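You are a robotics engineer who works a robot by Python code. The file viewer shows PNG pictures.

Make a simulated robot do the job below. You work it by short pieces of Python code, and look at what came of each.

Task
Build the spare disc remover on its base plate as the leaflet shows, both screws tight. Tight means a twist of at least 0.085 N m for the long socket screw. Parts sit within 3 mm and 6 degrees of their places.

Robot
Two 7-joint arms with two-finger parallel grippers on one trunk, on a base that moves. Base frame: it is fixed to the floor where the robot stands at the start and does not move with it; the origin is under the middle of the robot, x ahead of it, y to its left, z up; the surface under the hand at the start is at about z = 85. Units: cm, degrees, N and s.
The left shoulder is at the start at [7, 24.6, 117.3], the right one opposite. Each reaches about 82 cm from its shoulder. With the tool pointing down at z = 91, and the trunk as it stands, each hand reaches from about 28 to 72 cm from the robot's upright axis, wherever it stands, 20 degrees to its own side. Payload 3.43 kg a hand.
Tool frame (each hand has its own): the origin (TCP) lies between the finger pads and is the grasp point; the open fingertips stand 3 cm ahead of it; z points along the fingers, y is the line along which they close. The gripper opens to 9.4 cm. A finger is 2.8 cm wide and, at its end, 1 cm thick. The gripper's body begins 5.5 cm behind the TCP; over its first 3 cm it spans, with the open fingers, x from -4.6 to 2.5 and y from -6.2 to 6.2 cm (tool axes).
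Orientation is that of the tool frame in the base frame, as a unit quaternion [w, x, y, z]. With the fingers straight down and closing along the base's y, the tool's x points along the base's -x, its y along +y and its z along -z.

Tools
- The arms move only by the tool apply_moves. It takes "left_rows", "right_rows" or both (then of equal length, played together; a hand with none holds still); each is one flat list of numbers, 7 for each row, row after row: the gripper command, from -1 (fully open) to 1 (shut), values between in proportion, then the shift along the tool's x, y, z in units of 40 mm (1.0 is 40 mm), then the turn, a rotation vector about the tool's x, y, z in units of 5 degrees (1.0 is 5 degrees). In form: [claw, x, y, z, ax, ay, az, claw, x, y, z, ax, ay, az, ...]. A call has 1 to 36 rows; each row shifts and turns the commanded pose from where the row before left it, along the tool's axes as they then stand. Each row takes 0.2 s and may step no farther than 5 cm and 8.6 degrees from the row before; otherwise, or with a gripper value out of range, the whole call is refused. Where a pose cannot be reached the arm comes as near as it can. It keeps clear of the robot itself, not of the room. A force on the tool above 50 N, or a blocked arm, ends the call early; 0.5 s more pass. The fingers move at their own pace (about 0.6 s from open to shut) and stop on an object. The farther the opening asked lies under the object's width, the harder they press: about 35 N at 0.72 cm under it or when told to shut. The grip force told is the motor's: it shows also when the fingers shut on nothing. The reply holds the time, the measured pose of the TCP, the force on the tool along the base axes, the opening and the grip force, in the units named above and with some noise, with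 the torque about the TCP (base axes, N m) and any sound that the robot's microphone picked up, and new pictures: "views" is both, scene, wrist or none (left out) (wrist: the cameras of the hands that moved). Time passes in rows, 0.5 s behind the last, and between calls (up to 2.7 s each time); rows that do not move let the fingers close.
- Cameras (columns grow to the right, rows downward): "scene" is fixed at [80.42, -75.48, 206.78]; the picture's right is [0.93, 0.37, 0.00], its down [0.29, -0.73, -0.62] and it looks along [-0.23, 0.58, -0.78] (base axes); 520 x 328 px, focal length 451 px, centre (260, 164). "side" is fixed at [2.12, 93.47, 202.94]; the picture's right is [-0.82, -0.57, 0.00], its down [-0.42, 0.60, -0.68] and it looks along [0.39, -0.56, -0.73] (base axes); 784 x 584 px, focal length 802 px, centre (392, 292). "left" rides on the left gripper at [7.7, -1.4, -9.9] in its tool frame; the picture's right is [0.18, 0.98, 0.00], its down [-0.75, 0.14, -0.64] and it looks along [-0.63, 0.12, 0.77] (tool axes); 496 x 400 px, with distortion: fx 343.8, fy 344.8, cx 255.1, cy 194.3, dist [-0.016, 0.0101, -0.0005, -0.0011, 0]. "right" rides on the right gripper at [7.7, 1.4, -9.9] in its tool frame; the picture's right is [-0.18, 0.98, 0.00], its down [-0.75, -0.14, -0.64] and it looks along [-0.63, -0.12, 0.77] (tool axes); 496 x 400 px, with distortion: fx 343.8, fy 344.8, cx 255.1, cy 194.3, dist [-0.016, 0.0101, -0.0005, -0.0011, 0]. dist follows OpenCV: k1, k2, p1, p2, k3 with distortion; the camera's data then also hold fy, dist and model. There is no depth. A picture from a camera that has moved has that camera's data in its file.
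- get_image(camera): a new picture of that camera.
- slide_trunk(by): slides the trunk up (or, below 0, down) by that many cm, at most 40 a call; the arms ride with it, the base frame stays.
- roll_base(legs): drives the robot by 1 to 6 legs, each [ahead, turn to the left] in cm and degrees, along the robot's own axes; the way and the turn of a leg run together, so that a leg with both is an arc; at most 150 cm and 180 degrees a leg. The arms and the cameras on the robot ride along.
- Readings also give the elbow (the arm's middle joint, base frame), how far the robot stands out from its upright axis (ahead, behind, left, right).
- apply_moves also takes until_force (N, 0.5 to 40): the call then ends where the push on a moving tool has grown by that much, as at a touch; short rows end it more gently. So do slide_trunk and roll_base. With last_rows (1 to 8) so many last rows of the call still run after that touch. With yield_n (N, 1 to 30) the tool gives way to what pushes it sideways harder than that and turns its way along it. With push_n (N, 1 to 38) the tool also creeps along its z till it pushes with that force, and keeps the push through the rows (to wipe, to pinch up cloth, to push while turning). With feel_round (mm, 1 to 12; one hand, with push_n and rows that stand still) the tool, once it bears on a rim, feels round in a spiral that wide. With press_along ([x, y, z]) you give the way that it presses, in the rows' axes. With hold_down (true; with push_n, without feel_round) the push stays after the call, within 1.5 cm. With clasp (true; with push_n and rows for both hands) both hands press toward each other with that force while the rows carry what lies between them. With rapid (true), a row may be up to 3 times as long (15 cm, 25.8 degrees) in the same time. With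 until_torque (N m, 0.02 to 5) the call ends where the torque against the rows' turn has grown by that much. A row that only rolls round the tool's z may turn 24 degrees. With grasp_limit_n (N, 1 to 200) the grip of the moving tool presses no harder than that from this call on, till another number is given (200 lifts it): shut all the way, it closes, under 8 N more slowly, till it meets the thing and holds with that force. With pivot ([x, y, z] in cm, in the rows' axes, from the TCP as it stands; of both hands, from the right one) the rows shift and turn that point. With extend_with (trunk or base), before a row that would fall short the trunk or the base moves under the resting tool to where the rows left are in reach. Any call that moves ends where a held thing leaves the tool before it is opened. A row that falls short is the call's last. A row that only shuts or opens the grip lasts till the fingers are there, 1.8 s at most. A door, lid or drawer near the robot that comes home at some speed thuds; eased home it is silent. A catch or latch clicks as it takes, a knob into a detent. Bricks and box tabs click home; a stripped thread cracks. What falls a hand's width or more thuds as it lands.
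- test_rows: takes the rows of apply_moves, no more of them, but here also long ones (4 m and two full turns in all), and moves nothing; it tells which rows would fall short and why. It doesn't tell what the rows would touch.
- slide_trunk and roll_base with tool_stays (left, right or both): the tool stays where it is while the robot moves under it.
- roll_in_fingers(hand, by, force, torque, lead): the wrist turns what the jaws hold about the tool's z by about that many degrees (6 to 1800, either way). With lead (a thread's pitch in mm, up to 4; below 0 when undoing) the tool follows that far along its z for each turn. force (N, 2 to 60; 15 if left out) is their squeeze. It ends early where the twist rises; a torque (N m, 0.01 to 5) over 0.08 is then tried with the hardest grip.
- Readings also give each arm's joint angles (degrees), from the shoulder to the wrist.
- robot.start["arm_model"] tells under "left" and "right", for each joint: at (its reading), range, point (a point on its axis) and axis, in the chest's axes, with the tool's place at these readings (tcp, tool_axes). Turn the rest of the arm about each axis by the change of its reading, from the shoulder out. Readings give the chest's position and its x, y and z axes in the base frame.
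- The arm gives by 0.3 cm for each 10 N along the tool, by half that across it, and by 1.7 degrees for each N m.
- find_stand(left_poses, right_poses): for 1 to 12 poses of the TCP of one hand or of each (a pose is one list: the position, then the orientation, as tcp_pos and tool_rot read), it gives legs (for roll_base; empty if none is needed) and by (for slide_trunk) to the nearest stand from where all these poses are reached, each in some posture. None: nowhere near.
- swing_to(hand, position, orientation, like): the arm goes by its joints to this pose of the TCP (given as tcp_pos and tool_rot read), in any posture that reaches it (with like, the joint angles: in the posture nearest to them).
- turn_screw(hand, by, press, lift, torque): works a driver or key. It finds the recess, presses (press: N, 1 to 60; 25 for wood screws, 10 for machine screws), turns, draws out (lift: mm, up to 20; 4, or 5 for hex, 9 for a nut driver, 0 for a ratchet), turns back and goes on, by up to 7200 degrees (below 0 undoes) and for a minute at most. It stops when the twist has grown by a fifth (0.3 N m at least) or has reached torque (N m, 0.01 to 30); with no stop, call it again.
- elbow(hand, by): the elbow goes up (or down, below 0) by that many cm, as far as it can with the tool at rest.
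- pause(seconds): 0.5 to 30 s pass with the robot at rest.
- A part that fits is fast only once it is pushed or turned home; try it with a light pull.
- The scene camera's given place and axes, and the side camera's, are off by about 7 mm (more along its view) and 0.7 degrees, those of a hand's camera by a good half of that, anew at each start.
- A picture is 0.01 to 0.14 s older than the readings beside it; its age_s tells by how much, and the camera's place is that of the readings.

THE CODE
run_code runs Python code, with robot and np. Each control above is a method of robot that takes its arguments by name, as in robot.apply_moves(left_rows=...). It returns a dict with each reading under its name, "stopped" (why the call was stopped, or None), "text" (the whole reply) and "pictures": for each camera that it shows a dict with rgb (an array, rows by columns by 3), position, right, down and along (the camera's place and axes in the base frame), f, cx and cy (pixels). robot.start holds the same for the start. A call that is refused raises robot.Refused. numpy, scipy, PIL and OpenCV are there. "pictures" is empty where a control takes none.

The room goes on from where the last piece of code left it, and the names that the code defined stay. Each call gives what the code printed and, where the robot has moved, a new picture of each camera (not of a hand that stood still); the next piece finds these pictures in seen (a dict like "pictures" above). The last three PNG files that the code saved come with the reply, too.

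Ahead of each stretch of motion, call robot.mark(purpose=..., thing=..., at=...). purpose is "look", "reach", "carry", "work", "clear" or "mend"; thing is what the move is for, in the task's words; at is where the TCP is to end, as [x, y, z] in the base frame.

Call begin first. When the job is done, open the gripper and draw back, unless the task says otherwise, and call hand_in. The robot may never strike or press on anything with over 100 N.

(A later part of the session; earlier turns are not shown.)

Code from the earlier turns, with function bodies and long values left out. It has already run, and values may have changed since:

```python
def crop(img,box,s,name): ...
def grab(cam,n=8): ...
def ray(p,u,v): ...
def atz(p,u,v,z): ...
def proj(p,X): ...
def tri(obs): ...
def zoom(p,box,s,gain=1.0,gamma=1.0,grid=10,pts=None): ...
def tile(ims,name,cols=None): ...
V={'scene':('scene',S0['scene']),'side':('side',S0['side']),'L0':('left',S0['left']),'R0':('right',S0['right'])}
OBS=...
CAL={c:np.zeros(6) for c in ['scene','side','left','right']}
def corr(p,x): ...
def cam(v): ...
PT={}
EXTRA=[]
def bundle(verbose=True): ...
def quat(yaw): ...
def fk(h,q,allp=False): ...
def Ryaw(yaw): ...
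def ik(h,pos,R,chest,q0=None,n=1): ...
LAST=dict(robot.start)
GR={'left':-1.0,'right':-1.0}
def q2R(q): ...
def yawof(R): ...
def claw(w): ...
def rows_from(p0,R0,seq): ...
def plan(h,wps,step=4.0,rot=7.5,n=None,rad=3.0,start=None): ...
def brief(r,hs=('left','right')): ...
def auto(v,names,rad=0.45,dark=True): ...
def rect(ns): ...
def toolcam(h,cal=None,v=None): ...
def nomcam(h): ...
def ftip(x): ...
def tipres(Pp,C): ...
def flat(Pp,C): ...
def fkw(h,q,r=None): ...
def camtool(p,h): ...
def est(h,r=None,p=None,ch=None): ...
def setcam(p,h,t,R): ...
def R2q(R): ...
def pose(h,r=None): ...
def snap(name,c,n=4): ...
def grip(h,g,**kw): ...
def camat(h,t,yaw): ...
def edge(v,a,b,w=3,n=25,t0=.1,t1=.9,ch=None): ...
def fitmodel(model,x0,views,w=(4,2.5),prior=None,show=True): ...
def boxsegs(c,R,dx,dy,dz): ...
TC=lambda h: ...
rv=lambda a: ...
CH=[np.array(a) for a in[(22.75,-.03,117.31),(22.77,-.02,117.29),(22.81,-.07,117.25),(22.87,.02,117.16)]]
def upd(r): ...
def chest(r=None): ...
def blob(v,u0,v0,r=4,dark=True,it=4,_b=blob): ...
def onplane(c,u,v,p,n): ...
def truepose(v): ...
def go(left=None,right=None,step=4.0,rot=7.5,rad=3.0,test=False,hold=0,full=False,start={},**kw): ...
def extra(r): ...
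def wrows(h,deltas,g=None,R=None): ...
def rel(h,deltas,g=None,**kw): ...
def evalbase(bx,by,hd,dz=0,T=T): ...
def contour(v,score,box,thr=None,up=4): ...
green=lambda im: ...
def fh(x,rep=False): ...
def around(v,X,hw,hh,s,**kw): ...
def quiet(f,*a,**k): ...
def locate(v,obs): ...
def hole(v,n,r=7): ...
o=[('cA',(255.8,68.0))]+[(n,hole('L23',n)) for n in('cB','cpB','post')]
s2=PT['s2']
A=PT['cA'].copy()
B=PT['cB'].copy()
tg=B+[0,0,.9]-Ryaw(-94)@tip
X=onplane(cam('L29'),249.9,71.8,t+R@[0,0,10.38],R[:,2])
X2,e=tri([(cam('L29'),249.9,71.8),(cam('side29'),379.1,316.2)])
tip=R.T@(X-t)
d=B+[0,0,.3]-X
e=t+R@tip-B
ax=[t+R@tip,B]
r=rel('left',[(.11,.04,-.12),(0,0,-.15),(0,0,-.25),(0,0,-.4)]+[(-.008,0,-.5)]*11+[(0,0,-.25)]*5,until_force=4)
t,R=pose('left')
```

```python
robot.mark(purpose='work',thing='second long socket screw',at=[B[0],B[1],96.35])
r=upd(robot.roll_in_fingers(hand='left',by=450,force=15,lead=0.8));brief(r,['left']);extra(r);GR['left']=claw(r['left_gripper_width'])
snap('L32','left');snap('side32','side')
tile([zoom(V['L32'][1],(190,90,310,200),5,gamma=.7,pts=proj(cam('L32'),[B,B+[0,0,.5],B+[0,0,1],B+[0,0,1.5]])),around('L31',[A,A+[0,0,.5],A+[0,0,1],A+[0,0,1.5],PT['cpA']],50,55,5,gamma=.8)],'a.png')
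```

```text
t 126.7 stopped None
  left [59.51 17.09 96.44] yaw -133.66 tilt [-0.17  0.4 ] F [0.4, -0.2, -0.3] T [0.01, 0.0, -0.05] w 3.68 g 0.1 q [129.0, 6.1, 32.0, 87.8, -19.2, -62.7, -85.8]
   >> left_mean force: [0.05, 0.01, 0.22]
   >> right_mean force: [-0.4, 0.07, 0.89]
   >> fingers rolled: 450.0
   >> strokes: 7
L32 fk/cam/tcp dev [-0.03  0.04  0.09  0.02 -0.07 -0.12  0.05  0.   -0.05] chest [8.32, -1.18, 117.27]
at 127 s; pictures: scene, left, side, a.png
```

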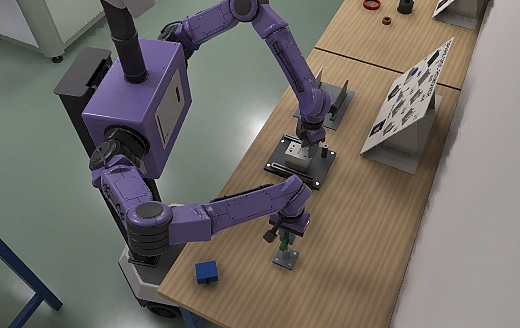

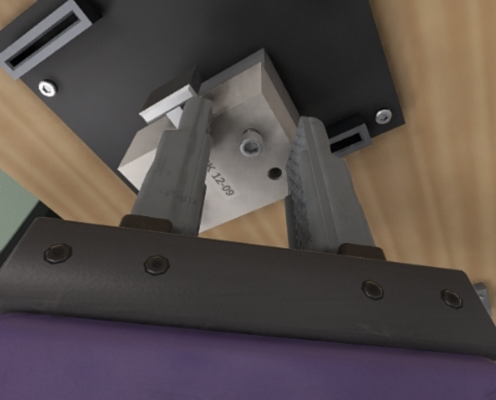

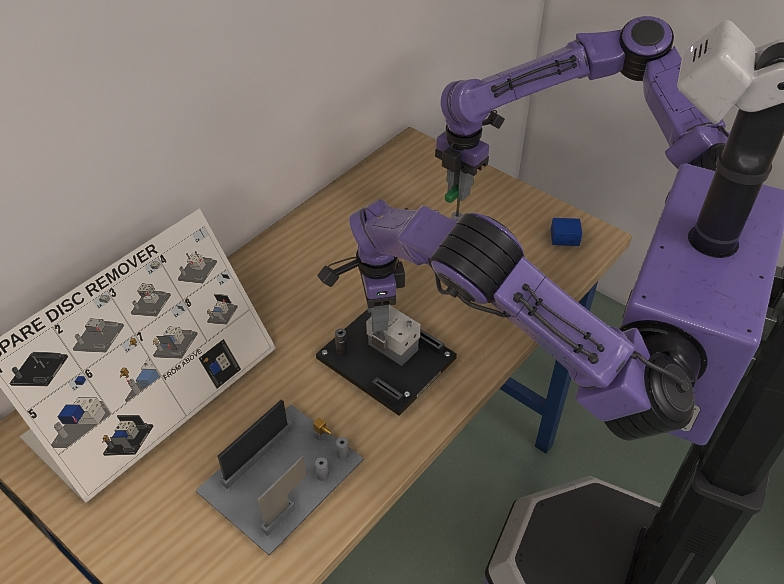

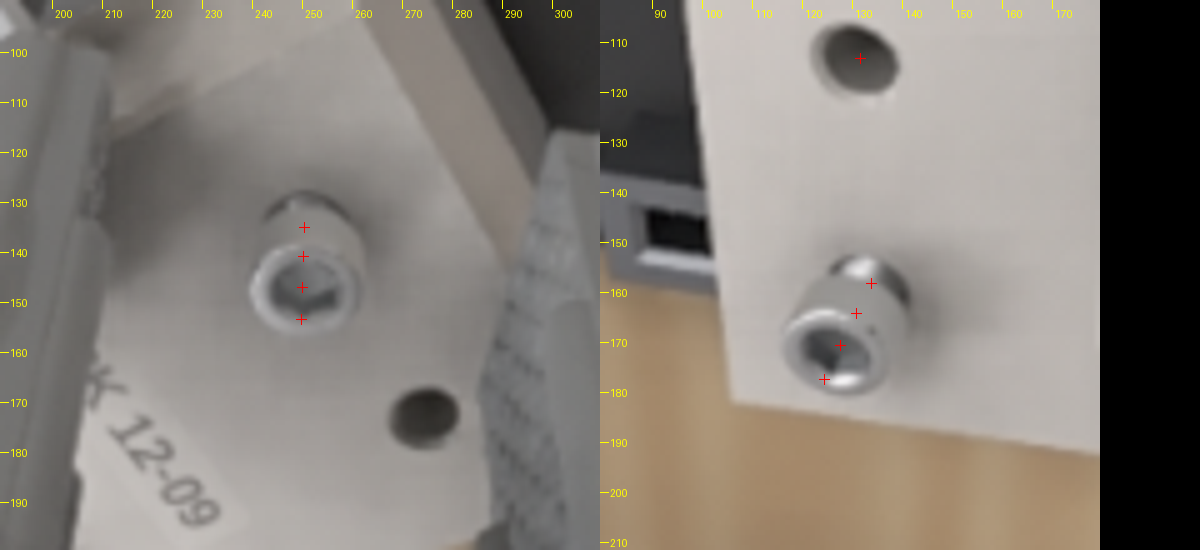

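```python
tl,_=pose('left');tr,Rr=pose('right');KEY0=(tr.copy(),Rr.copy());print(tr,yawof(Rr))
robot.mark(purpose='carry',thing='hex key',at=[A[0],A[1],110.5])
go(left=[((tl[0],tl[1],100),-130,claw(3.4)),((57,34,100.5),-45,None),((56,42.5,97),-4,None)],right=[((tr[0],tr[1],108.5),86,None),((tr[0]-2,tr[1]+6,111),86,None),((A[0],A[1],110.5),86,None)],step=2.4,rad=1.5,hold=1)
snap('R33','right');snap('side33','side',8);snap('scene33','scene',8);snap('L33','left')
t,R=pose('right');ax=[t+R@[0,0,z] for z in(10,12,14)]+[A+[0,0,1.1]]
tile([zoom(V['R33'][1],(120,0,340,130),3.5,gamma=.7,pts=proj(cam('R33'),ax+[PT['cpA'],PT['cpB'],B+[0,0,1.05]])),around('side33',ax,20,30,11,gamma=.8),around('scene33',ax,12,20,17,gamma=.8)],'a.png')
```

```text
[ 64.44 -17.5   99.76] 86.01928635679997
rows 20 t 131.2 stopped None
  left [55.88 42.39 97.  ] yaw -3.88 tilt [ 0.21 -0.38] F [-0.5, 0.0, 0.0] T [-0.01, 0.02, -0.02] w 3.33 g 0.1 q [138.1, 9.7, -7.7, 90.0, 12.5, -55.0, -10.1]
  right [ 54.12  15.16 110.58] yaw 85.99 tilt [0.01 0.06] F [0.2, 0.0, -0.7] T [-0.02, 0.02, 0.02] w 1.69 g 34.9 q [125.6, -2.4, 65.9, 72.6, -18.6, -96.5, 16.8]
R33 fk/cam/tcp dev [ 0.02 -0.03  0.04 -0.05 -0.    0.03  0.01  0.06 -0.11] chest [8.26, -1.2, 117.33]
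L33 fk/cam/tcp dev [-0.03 -0.02  0.05  0.05  0.12 -0.    0.   -0.08 -0.1 ] chest [8.26, -1.2, 117.33]
at 131 s; pictures: scene, right, left, side
```

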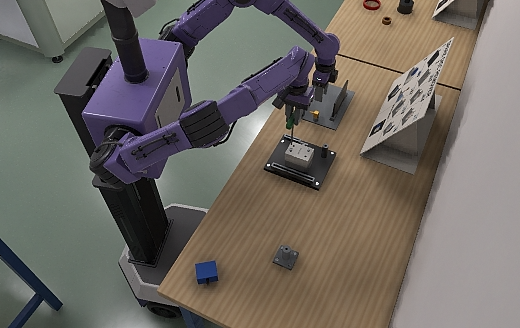

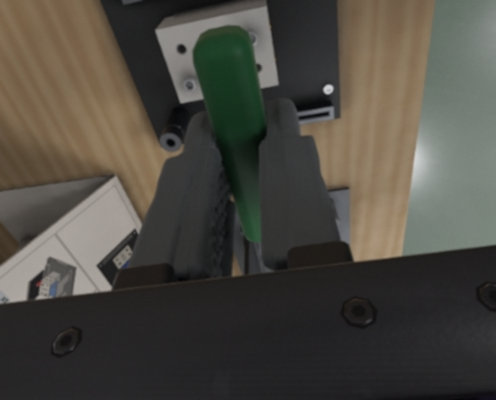

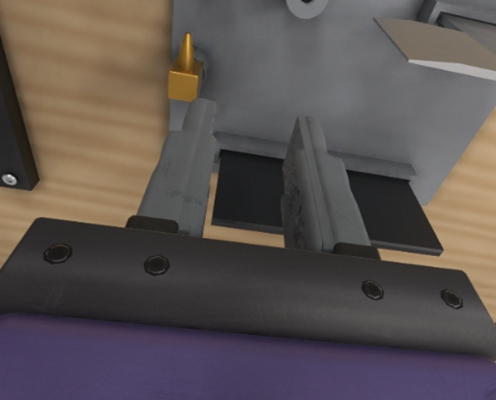

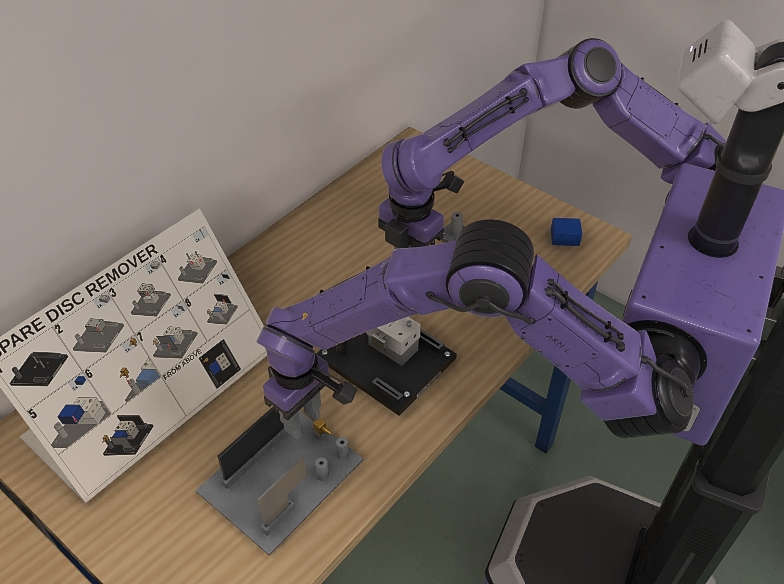

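```python
tile([zoom(V['R33'][1],(150,0,340,160),4,gamma=.7,pts=proj(cam('R33'),ax+[PT['cpA'],PT['cpB'],B+[0,0,1.05],PT['post'],PT['bNL']])),around('scene33',ax,12,20,17,gamma=.8)],'a.png')
kax=[KEY0[0]+KEY0[1]@[0,0,z] for z in(4,6,8,10,12)]
tile([around('side22',kax,22,28,12,gamma=.8),around('scene33',kax[2:],16,20,17,gamma=.8),around('side33',kax[2:],16,20,17,gamma=.8)],'b.png')
```

```text
at 131 s; pictures: a.png, b.png
```

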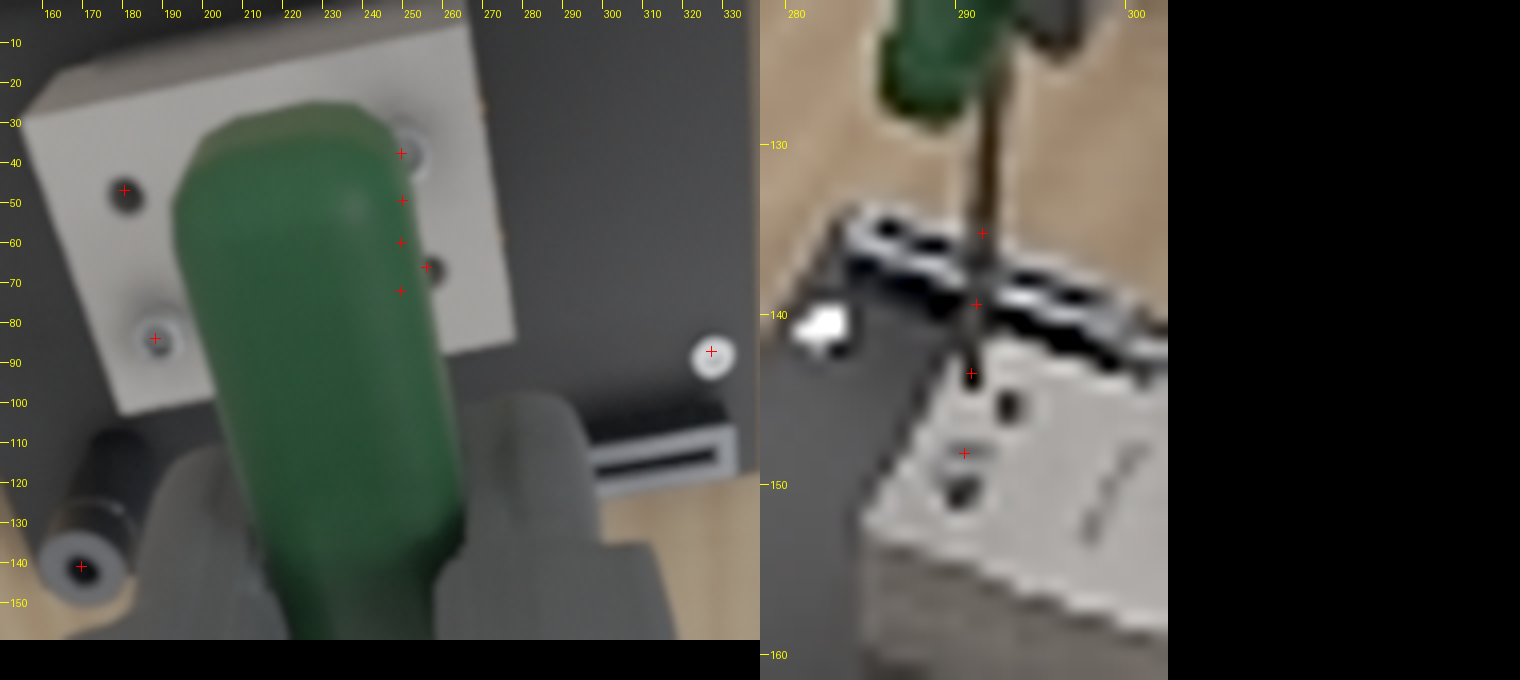

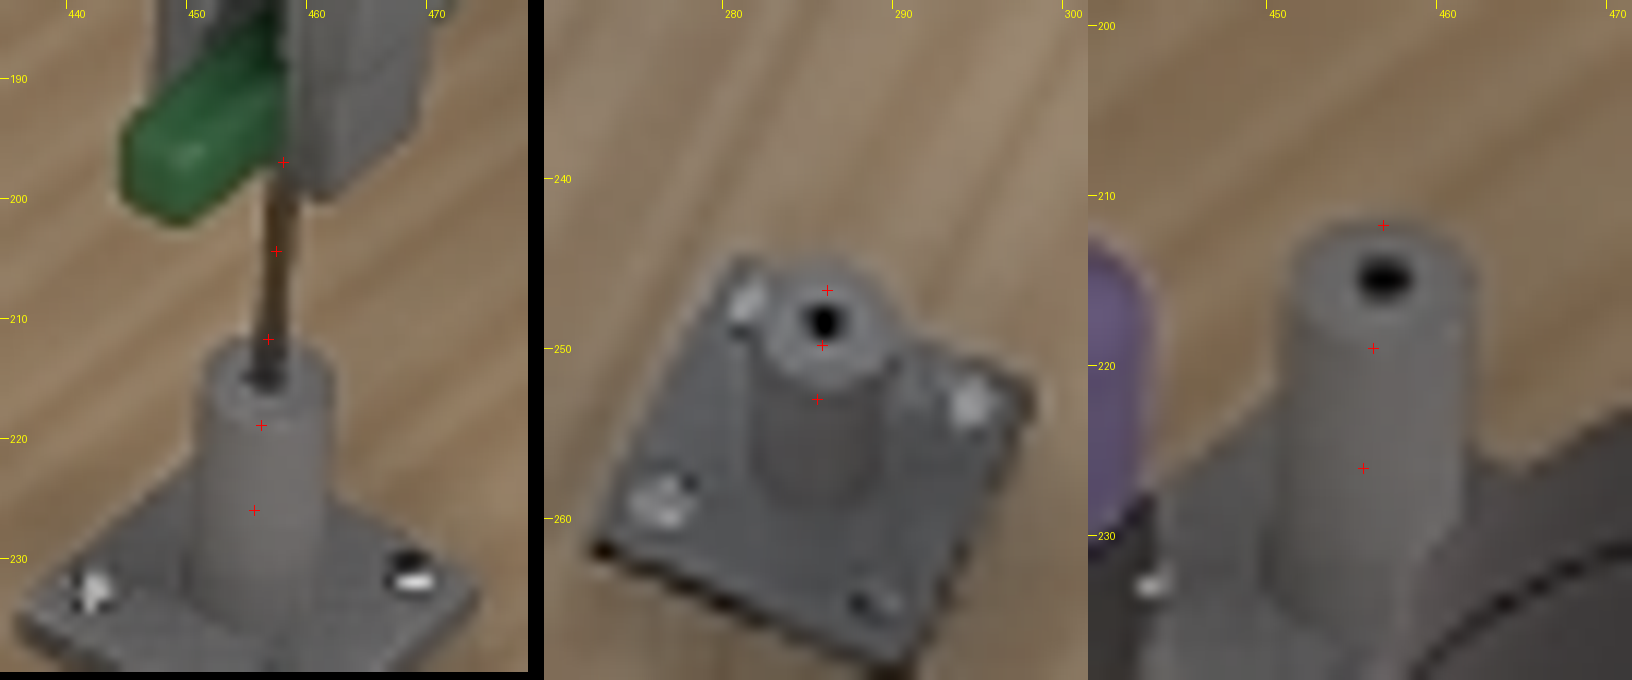

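```python
KS=tri([(cam('side33'),456.8,214.9),(cam('scene33'),286,248.4)]);print('stand',KS);KS=KS[0]
t,R=locate('R33',[('cpB',(181,48.6)),('post',(170.2,142)),('bNL',(327.8,89))])
KL=14.15;HA=A+[0,0,1.1];HB=B+[0,0,1.05]
d=HA+[0,0,.6]-(t+R@[0,0,KL]);print(d)
r=rel('right',[d*.5,d*.35,d*.15])
snap('R34','right');snap('scene34','scene',8)
t,R=locate('R34',[('cpB',hole('R34','cpB',6)),('post',hole('R34','post',6))]);e=t+R@[0,0,KL]-HA;print('tip-head',e)
ax=[t+R@[0,0,KL],HA];tile([zoom(V['R34'][1],(150,0,340,160),4,gamma=.7,pts=proj(cam('R34'),ax)),around('scene34',ax,12,20,17,gamma=.8)],'a.png')
assert np.hypot(*e[:2])<.16
robot.mark(purpose='work',thing='first long socket screw',at=[A[0],A[1],107.8])
r=upd(robot.turn_screw(hand='right',by=3600,press=10,lift=5,torque=0.16));brief(r,['right']);extra(r)
```

```text
stand (array([ 64.45, -17.59,  90.83]), [array([-0., -0.]), array([-0.,  0.])])
R33 adj [-0.02 -0.06 -0.02  0.07 -0.01 -0.04] res [-0.02 -0.02  0.07  0.22 -0.11 -0.47]
[ 0.   -0.02 -1.43]
t 132.2 stopped None
  right [ 54.15  15.04 109.09] yaw 86.03 tilt [ 0.   -0.01] F [-0.3, -0.2, -0.6] T [-0.04, 0.03, 0.0] w 1.69 g 34.7 q [124.7, -2.3, 65.0, 73.9, -20.3, -94.2, 16.2]
R34 fk/cam/tcp dev [ 0.   -0.01  0.01 -0.04  0.07  0.03  0.03 -0.05 -0.04] chest [8.26, -1.21, 117.33]
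R34 adj [-0.01 -0.03 -0.01  0.03 -0.01 -0.  ] res [-0.09 -0.04  0.05 -0.06]
tip-head [ 0.03 -0.07  0.57]
t 192.7 stopped None
  right [ 54.08  15.07 108.14] yaw 57.51 tilt [0.32 0.43] F [0.3, 0.5, -0.8] T [0.04, 0.0, 0.03] w 1.69 g 34.3 q [142.3, -16.0, 40.3, 75.3, 7.7, -78.3, 21.6]
   >> turned: 611.0
at 193 s; pictures: scene, right, side, a.png
```

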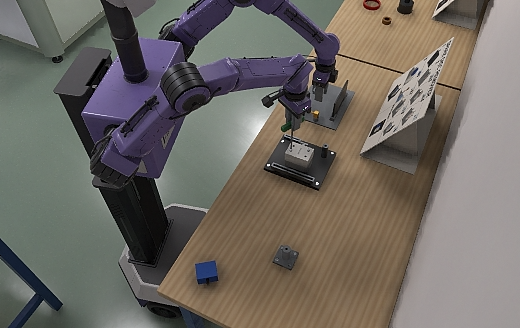

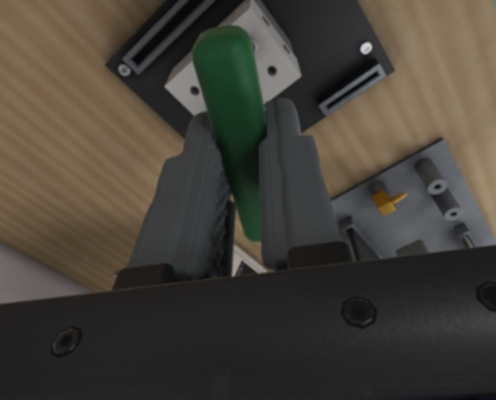

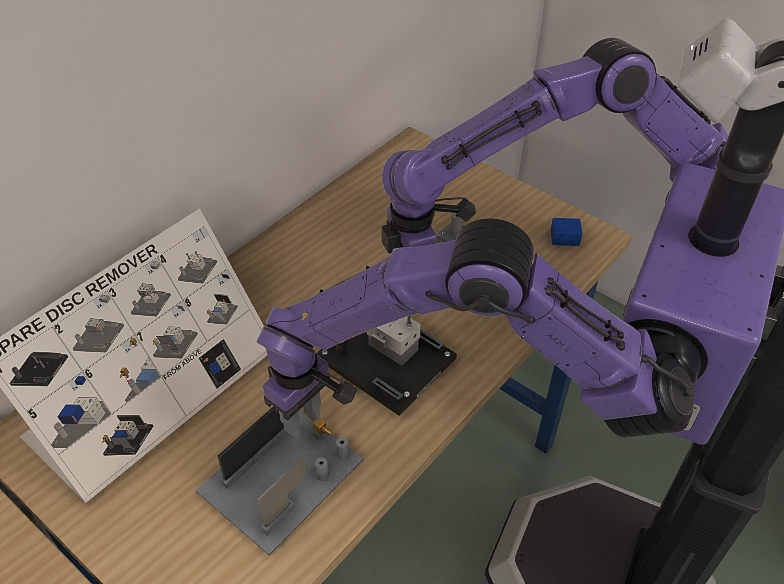

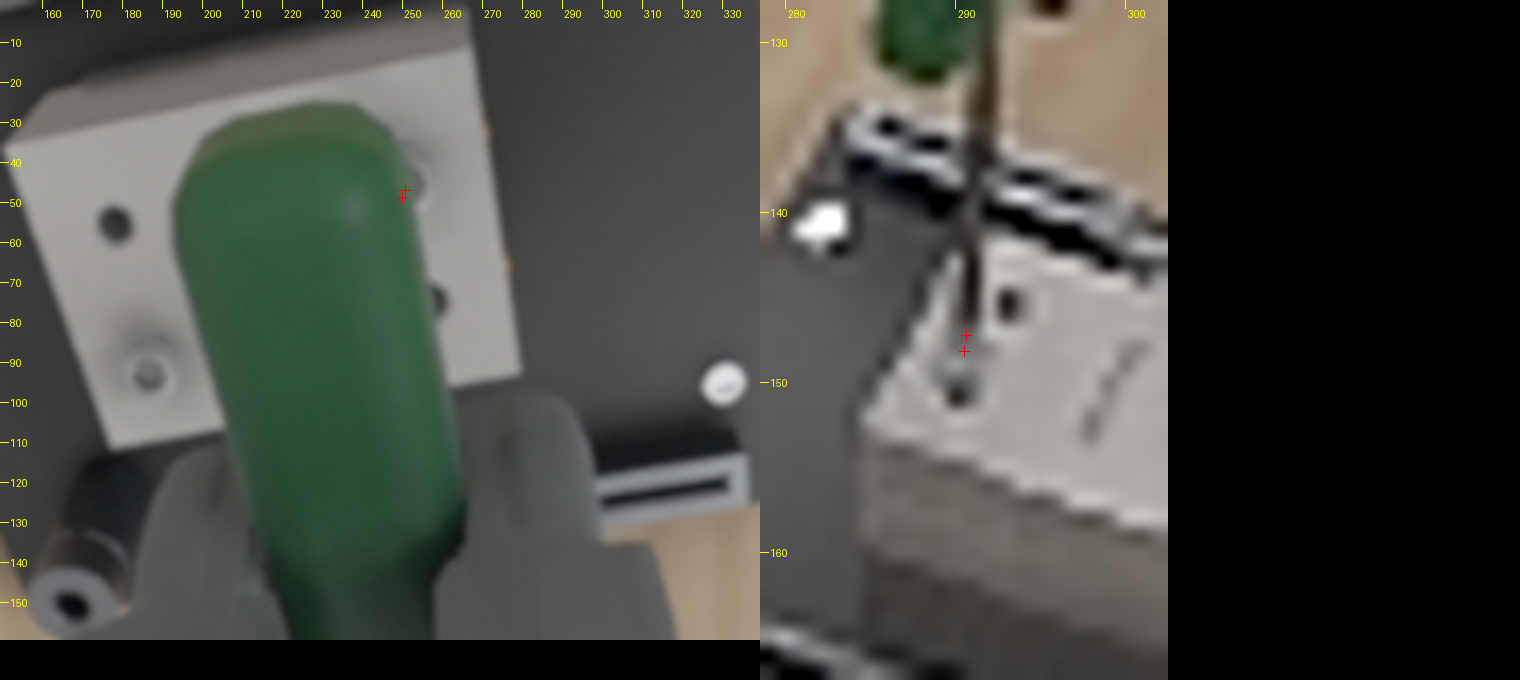

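```python
snap('R35','right');snap('side35','side',6)
r=upd(robot.turn_screw(hand='right',by=3600,press=10,lift=5,torque=0.16));brief(r,['right']);extra(r)
snap('R36','right');snap('side36','side',6);t,R=pose('right');print('tip',t+R@[0,0,KL]-A)
tile([around(v,[A,A+[0,0,1]],12,12,20,gamma=.8) for v in('side33','side35','side36')],'a.png')
```

```text
R35 fk/cam/tcp dev [-0.   -0.02 -0.11 -0.04  0.02  0.11  0.05  0.02  0.11] chest [8.31, -1.22, 117.46]
t 243.2 stopped None
  right [ 54.    15.04 107.89] yaw 129.69 tilt [-0.16  0.71] F [-0.3, 0.8, -0.2] T [-0.02, -0.03, 0.02] w 1.69 g 35.0 q [137.0, -10.6, 47.4, 75.7, -2.8, -80.4, -43.6]
   >> turned: 540.0
R36 fk/cam/tcp dev [ 0.01 -0.03 -0.12 -0.    0.14  0.15 -0.01 -0.08  0.09] chest [8.32, -1.19, 117.69]
tip [-0.16  0.15  0.48]
at 243 s; pictures: scene, right, side, a.png
```

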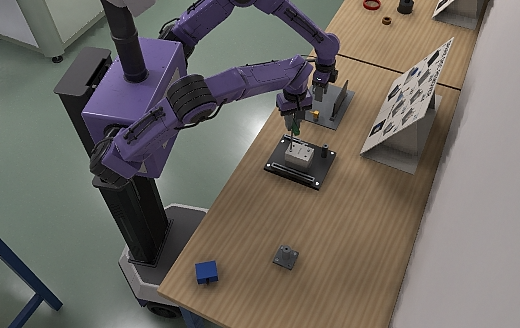

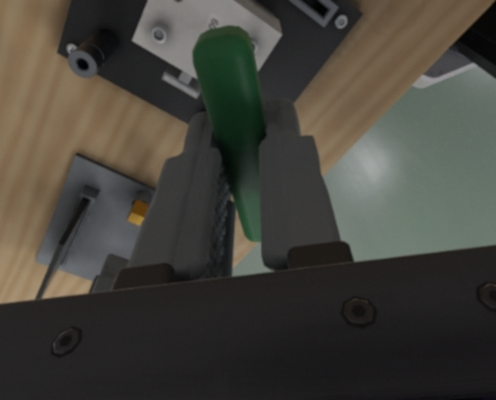

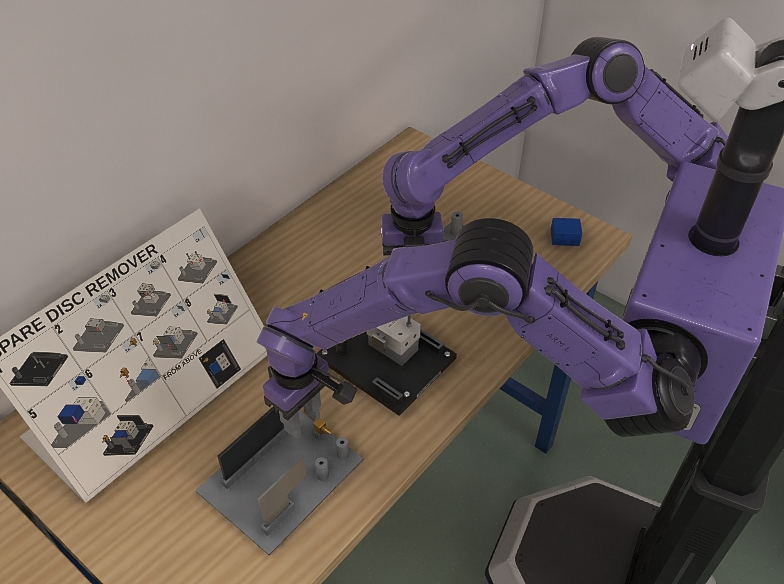

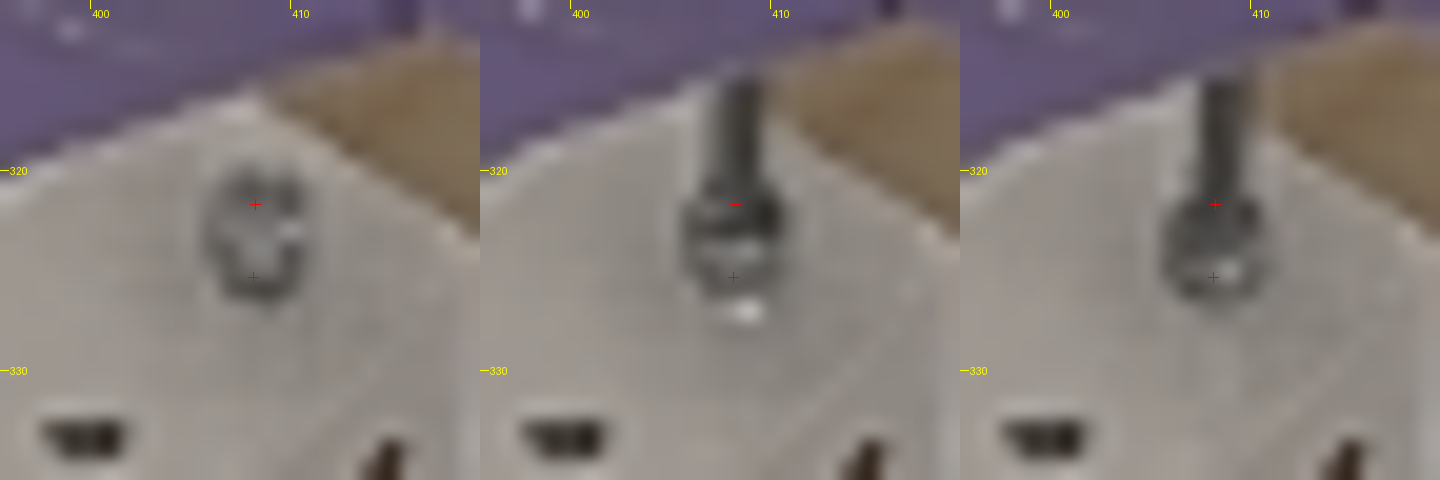

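```python
def upd(r):
    LAST.update(r)
    if 'chest position' in r:
        c=np.array(r['chest position'])
        if CH and np.abs(c-np.mean(CH,0))[:2].max()>.4: print('CHEST MOVED',c);CH.clear()
        CH.append(c)
    return r
def chest(r=None):
    r=r or LAST;c=np.mean(CH,0);c[2]=.25*r['chest position'][2]+.75*(126.0-r['trunk travel left (down, up)'][1]);return c,np.array(r['chest axes']).T
r=upd(robot.turn_screw(hand='right',by=3600,press=10,lift=5,torque=0.16));brief(r,['right']);extra(r);print(r['trunk travel left (down, up)'])
snap('R37','right');snap('side37','side',6);t,R=pose('right');print('tip',t+R@[0,0,KL]-A)
tile([around(v,[A,A+[0,0,1]],12,12,20,gamma=.8) for v in('side35','side36','side37')],'b.png')
```

```text
t 279.7 stopped the twist has grown
  right [ 54.1   15.04 107.38] yaw 146.03 tilt [-0.55  0.48] F [-1.5, 1.4, 0.6] T [-0.08, 0.2, 0.05] w 1.69 g 35.6 q [128.6, -5.1, 57.1, 75.5, -15.4, -85.8, -50.6]
   >> turned: 379.0
   >> stopped: the twist has grown
[-75.7, 8.3]
R37 fk/cam/tcp dev [-0.05 -0.   -0.    0.01 -0.05  0.02  0.09  0.06 -0.01] chest [8.49, -1.18, 117.75]
tip [-0.16  0.09 -0.03]
at 280 s; pictures: scene, right, side, b.png
```

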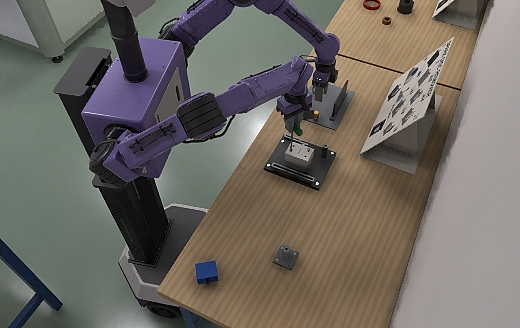

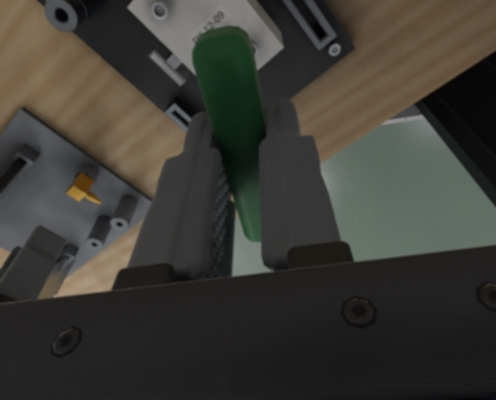

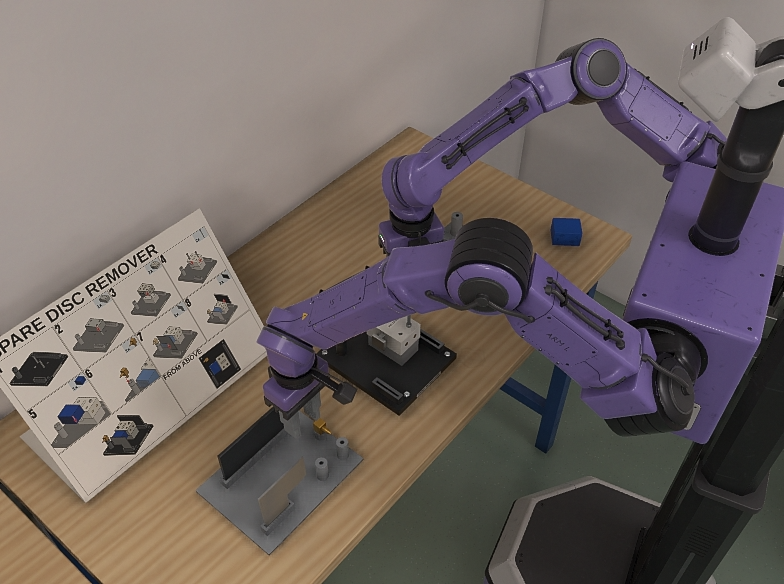

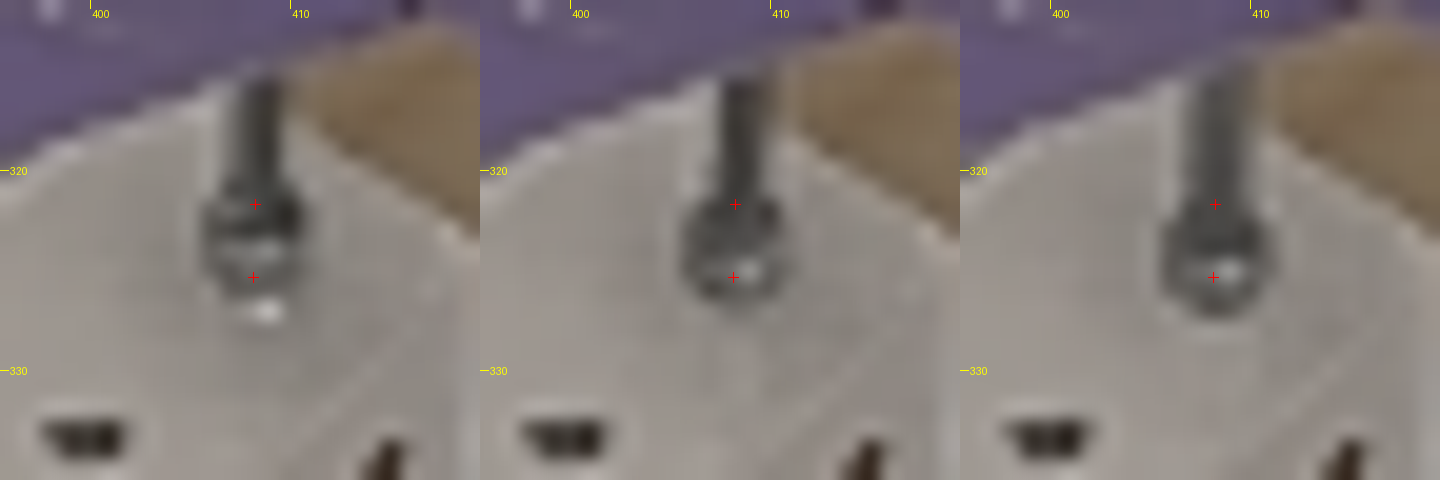

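```python
y0=LAST['right_joint angles'][6]
r=upd(robot.apply_moves(right_rows=[1,0,0,0,0,0,.08]*10,until_torque=0.08));brief(r,['right']);print(r['text'])
```

```text
t 282.1 stopped None
  right [ 54.02  15.05 107.38] yaw 142.52 tilt [-0.28  0.59] F [-2.3, -0.2, 0.1] T [-0.03, 0.16, 0.0] w 1.69 g 35.2 q [129.3, -5.5, 56.3, 75.7, -14.8, -84.9, -47.8]
time_s: 282.1
left_tcp_pos: [55.86, 42.31, 96.92]
left_tool_rot: [0.002, 0.034, 0.999, -0.003]
left_force: [-1.0, 0.2, -0.6]
left_torque: [-0.03, -0.01, 0.0]
left_gripper_width: 3.33
left_grip_force: 0.0
left_joint angles: [137.6, 9.8, -7.7, 90.0, 12.3, -54.5, -10.3]
left_elbow: [31.16, 33.5, 136.67]
right_tcp_pos: [54.03, 15.03, 107.47]
right_tool_rot: [-0.004, 0.947, -0.321, -0.003]
right_force: [-2.3, -0.2, 0.1]
right_torque: [-0.03, 0.16, 0.0]
right_gripper_width: 1.69
right_grip_force: 35.2
right_joint angles: [129.3, -5.5, 56.3, 75.7, -14.8, -84.9, -47.8]
right_elbow: [41.55, -15.17, 134.35]
right joints allow a turn about the tool's z of: [70.0, -180.0]
trunk travel left (down, up): [-75.7, 8.3]
robot x, y, heading: [8.36, -1.17, 10.0]
stands out: [59.5, 27.2, 40.1, 30.9]
chest position: [8.43, -1.33, 117.68]
chest axes: [[0.9847, 0.1741, 0.0002], [-0.1741, 0.9847, 0.0], [-0.0002, 0.0, 1.0]]
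at 282 s; pictures: scene, right, side
```

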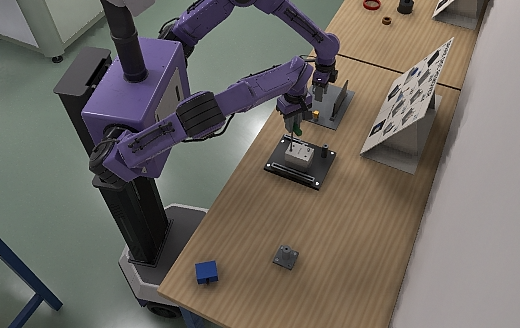

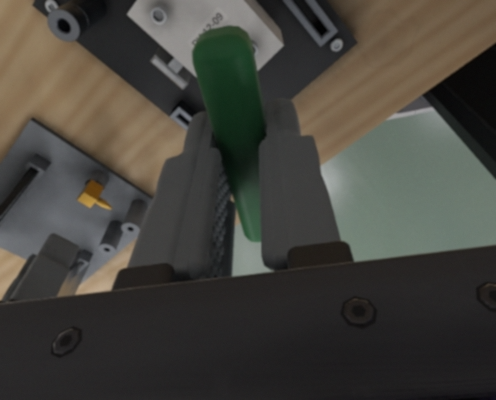

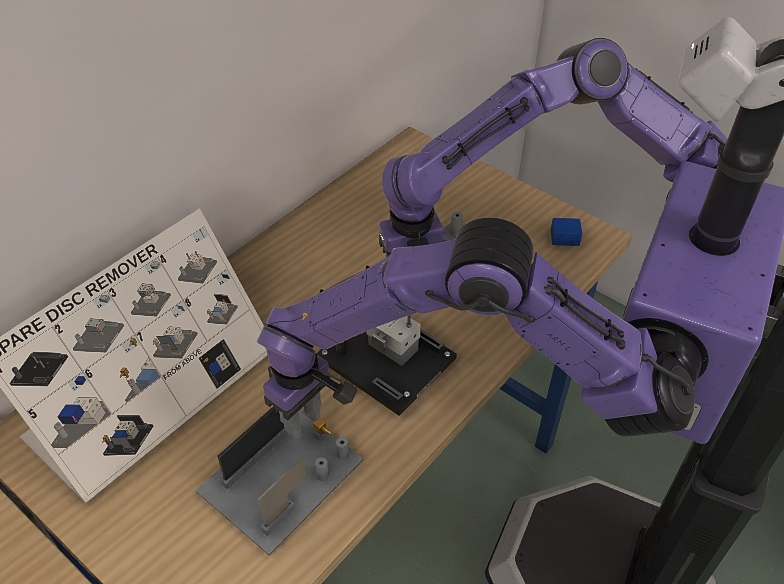

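```python
r=upd(robot.apply_moves(right_rows=[1,0,0,0,0,0,.14]*30,until_torque=0.12));brief(r,['right']);extra(r)
```

```text
t 283.9 stopped stopped in row 8 (right hand): the torque grew by the amount asked; the commanded pose is now the measured one
  right [ 54.07  15.   107.32] yaw 138.79 tilt [-0.45  0.78] F [-1.0, -0.8, -0.4] T [-0.02, 0.03, 0.07] w 1.69 g 35.3 q [129.9, -5.7, 55.4, 75.9, -13.9, -84.2, -45.0]
   >> stopped in row 8 (right hand): the torque grew by the amount asked; the commanded pose is now the measured one
at 284 s; pictures: scene, right, side
```

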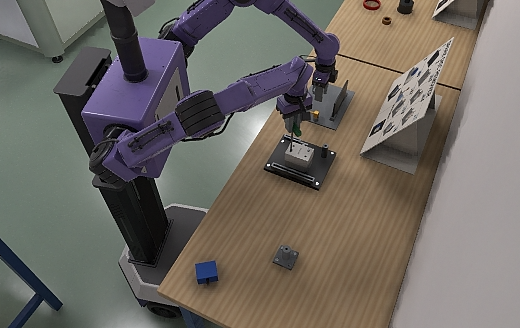

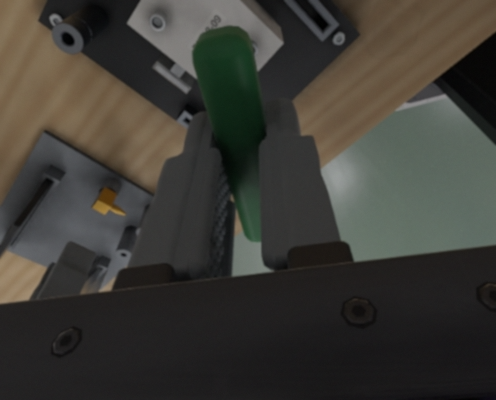

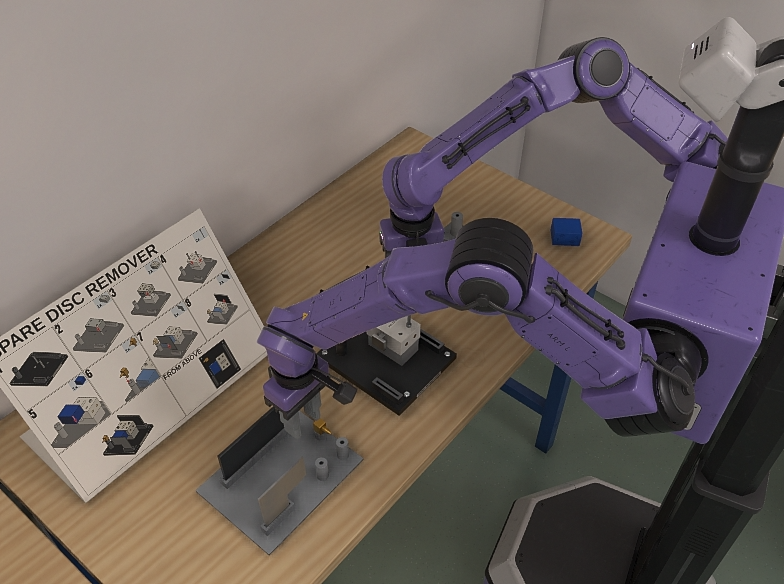

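```python
t,R=pose('right');yw=139.5
robot.mark(purpose='carry',thing='hex key',at=[B[0],B[1],HB[2]+.6+KL])
tg=HB+[0,0,.6+KL]
go(right=[(t+[0,0,2.4],141,None),(tg+[0,0,.7],yw,None),(tg,yw,None)],step=1.2,rad=[.8,.4],hold=1)
snap('R38','right');snap('scene38','scene',8);snap('side38','side',6)
t,R=pose('right');e=t+R@[0,0,KL]-HB;print('tip-head',e)
ax=[t+R@[0,0,KL],HB];tile([zoom(V['R38'][1],(100,0,380,160),3.5,gamma=.7,pts=proj(cam('R38'),ax+[PT[n] for n in('cpA','cpB','post','bNL','bNR')]+[A,A+[0,0,.7]])),around('scene38',ax,12,20,14,gamma=.8),around('side38',[A,A+[0,0,1]],12,12,20,gamma=.8)],'c.png',2)
```

```text
rows 9 t 286.2 stopped None
  right [ 59.58  17.08 109.08] yaw 139.52 tilt [-0.19  0.35] F [0.9, -0.2, -0.6] T [-0.02, 0.0, 0.02] w 1.69 g 35.1 q [122.6, -13.0, 54.1, 53.2, -8.6, -96.6, -49.3]
R38 fk/cam/tcp dev [ 0.02 -0.    0.01 -0.13 -0.03 -0.01  0.1   0.03 -0.  ] chest [8.48, -1.31, 117.68]
tip-head [0.08 0.08 0.63]
at 286 s; pictures: scene, right, side, c.png
```

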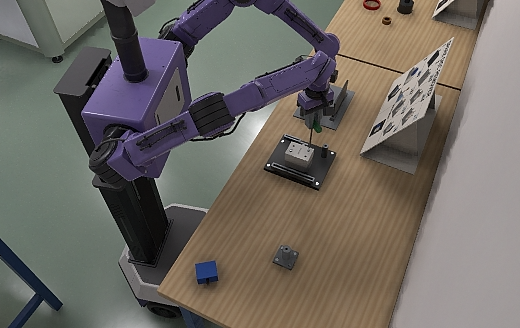

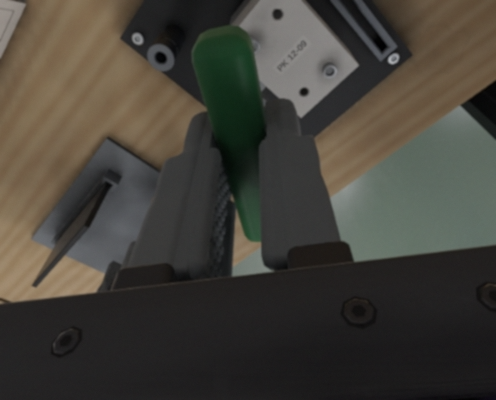

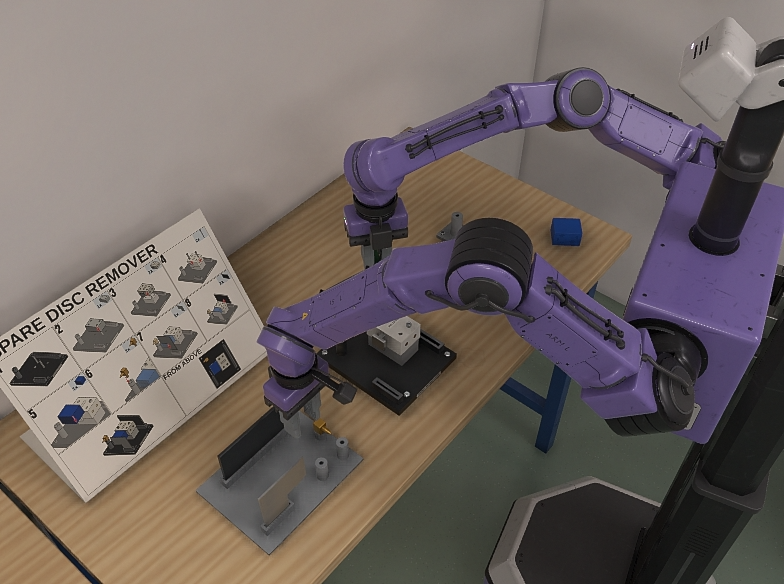

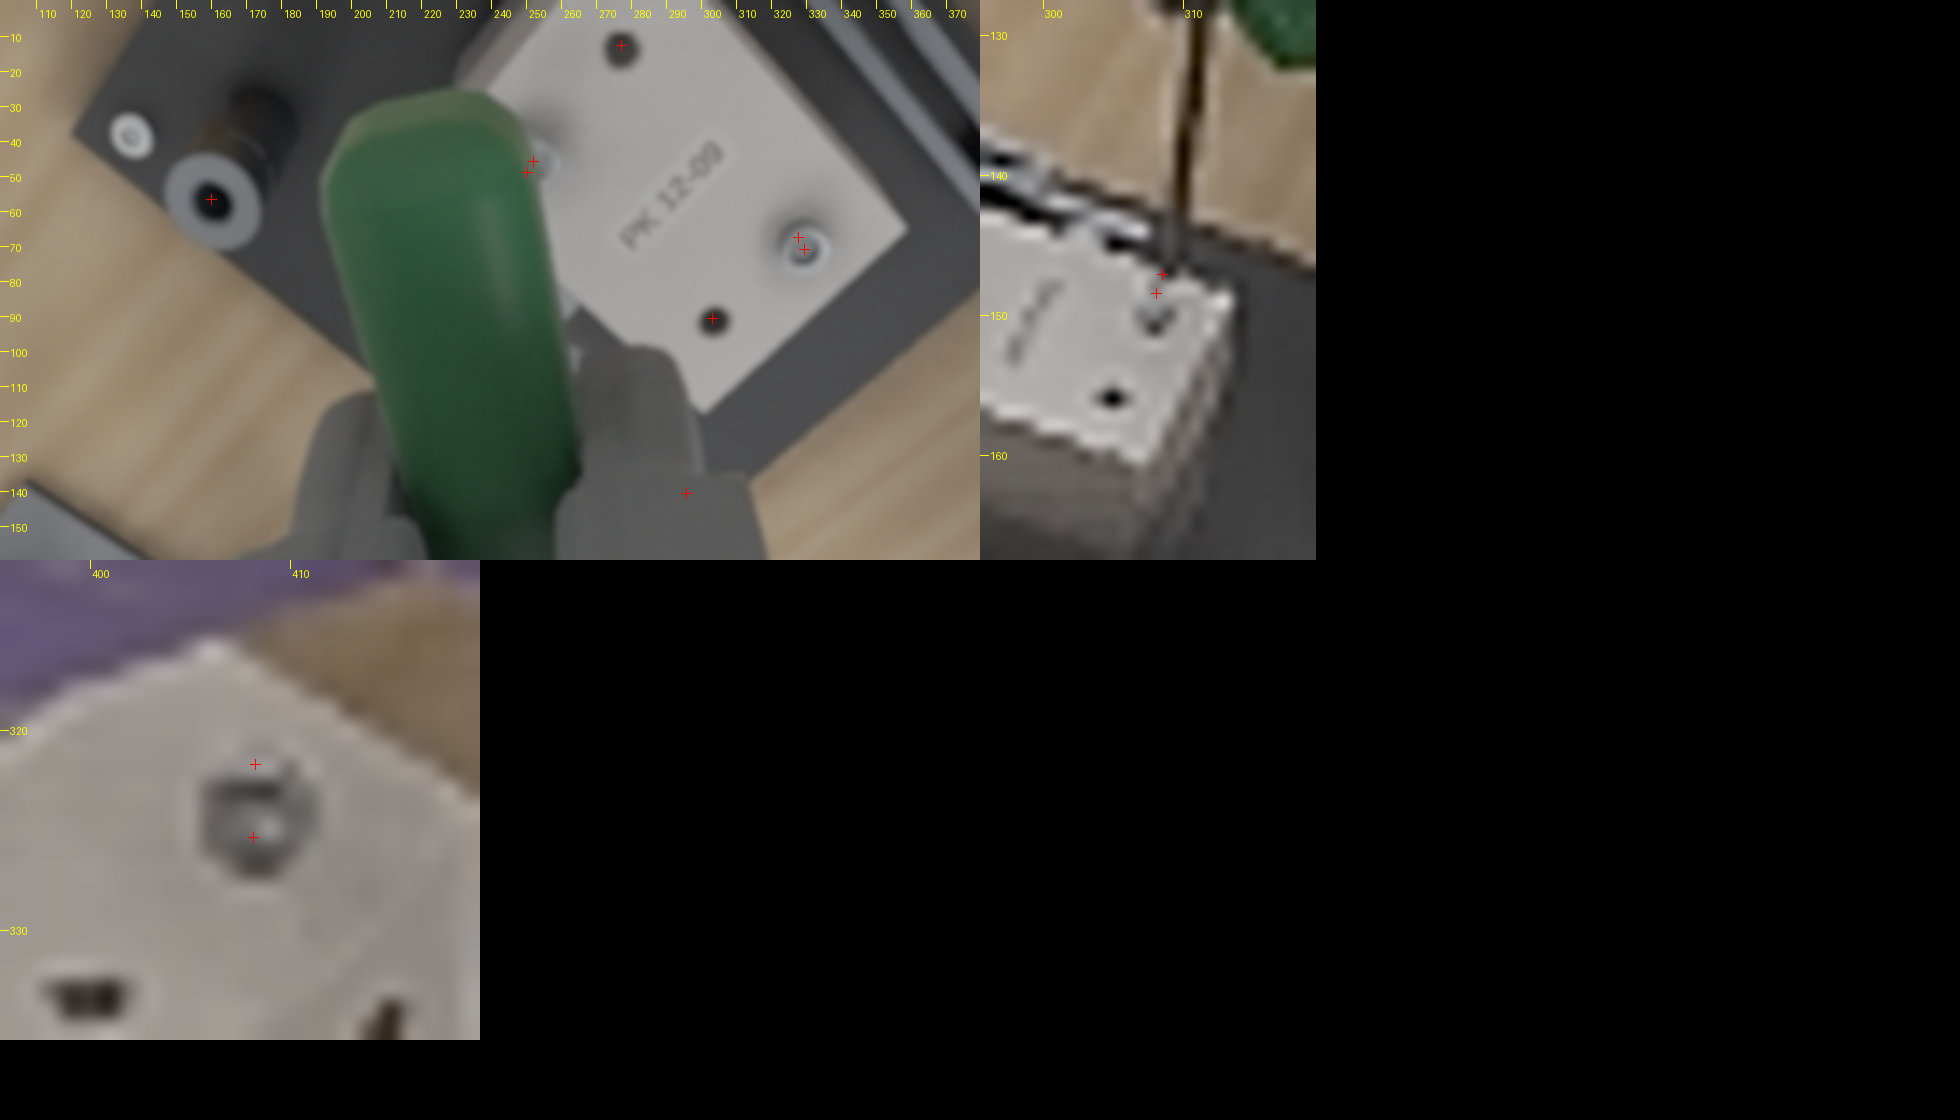

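```python
t,R=locate('R38',[(n,hole('R38',n,6)) for n in('cpA','cpB','post')]);e=t+R@[0,0,KL]-HB;print('tip-head',e)
assert np.hypot(*e[:2])<.18
robot.mark(purpose='work',thing='second long socket screw',at=[B[0],B[1],107.4])
r=upd(robot.turn_screw(hand='right',by=3600,press=10,lift=5,torque=0.16));brief(r,['right']);extra(r)
t,R=pose('right');print('tip',t+R@[0,0,KL]-B)
```

```text
R38 adj [-0.01 -0.07 -0.01  0.05 -0.01 -0.  ] res [-0.38 -0.12  0.2  -0.14  0.12  0.06]
tip-head [0.15 0.03 0.58]
t 348.9 stopped the bit has found no recess
  right [ 60.29  16.86 107.67] yaw 138.38 tilt [-0.91  0.77] F [0.2, -0.9, -1.1] T [0.02, -0.04, 0.01] w 1.69 g 35.4 q [124.8, -16.2, 44.6, 52.6, 0.3, -92.1, -54.9]
   >> left_mean force: [0.01, 0.06, 0.02]
   >> right_mean force: [0.07, -0.05, 3.25]
   >> turned: 0.0
   >> stopped: the bit has found no recess
tip [ 0.61 -0.03  0.27]
at 349 s; pictures: scene, right, side
```

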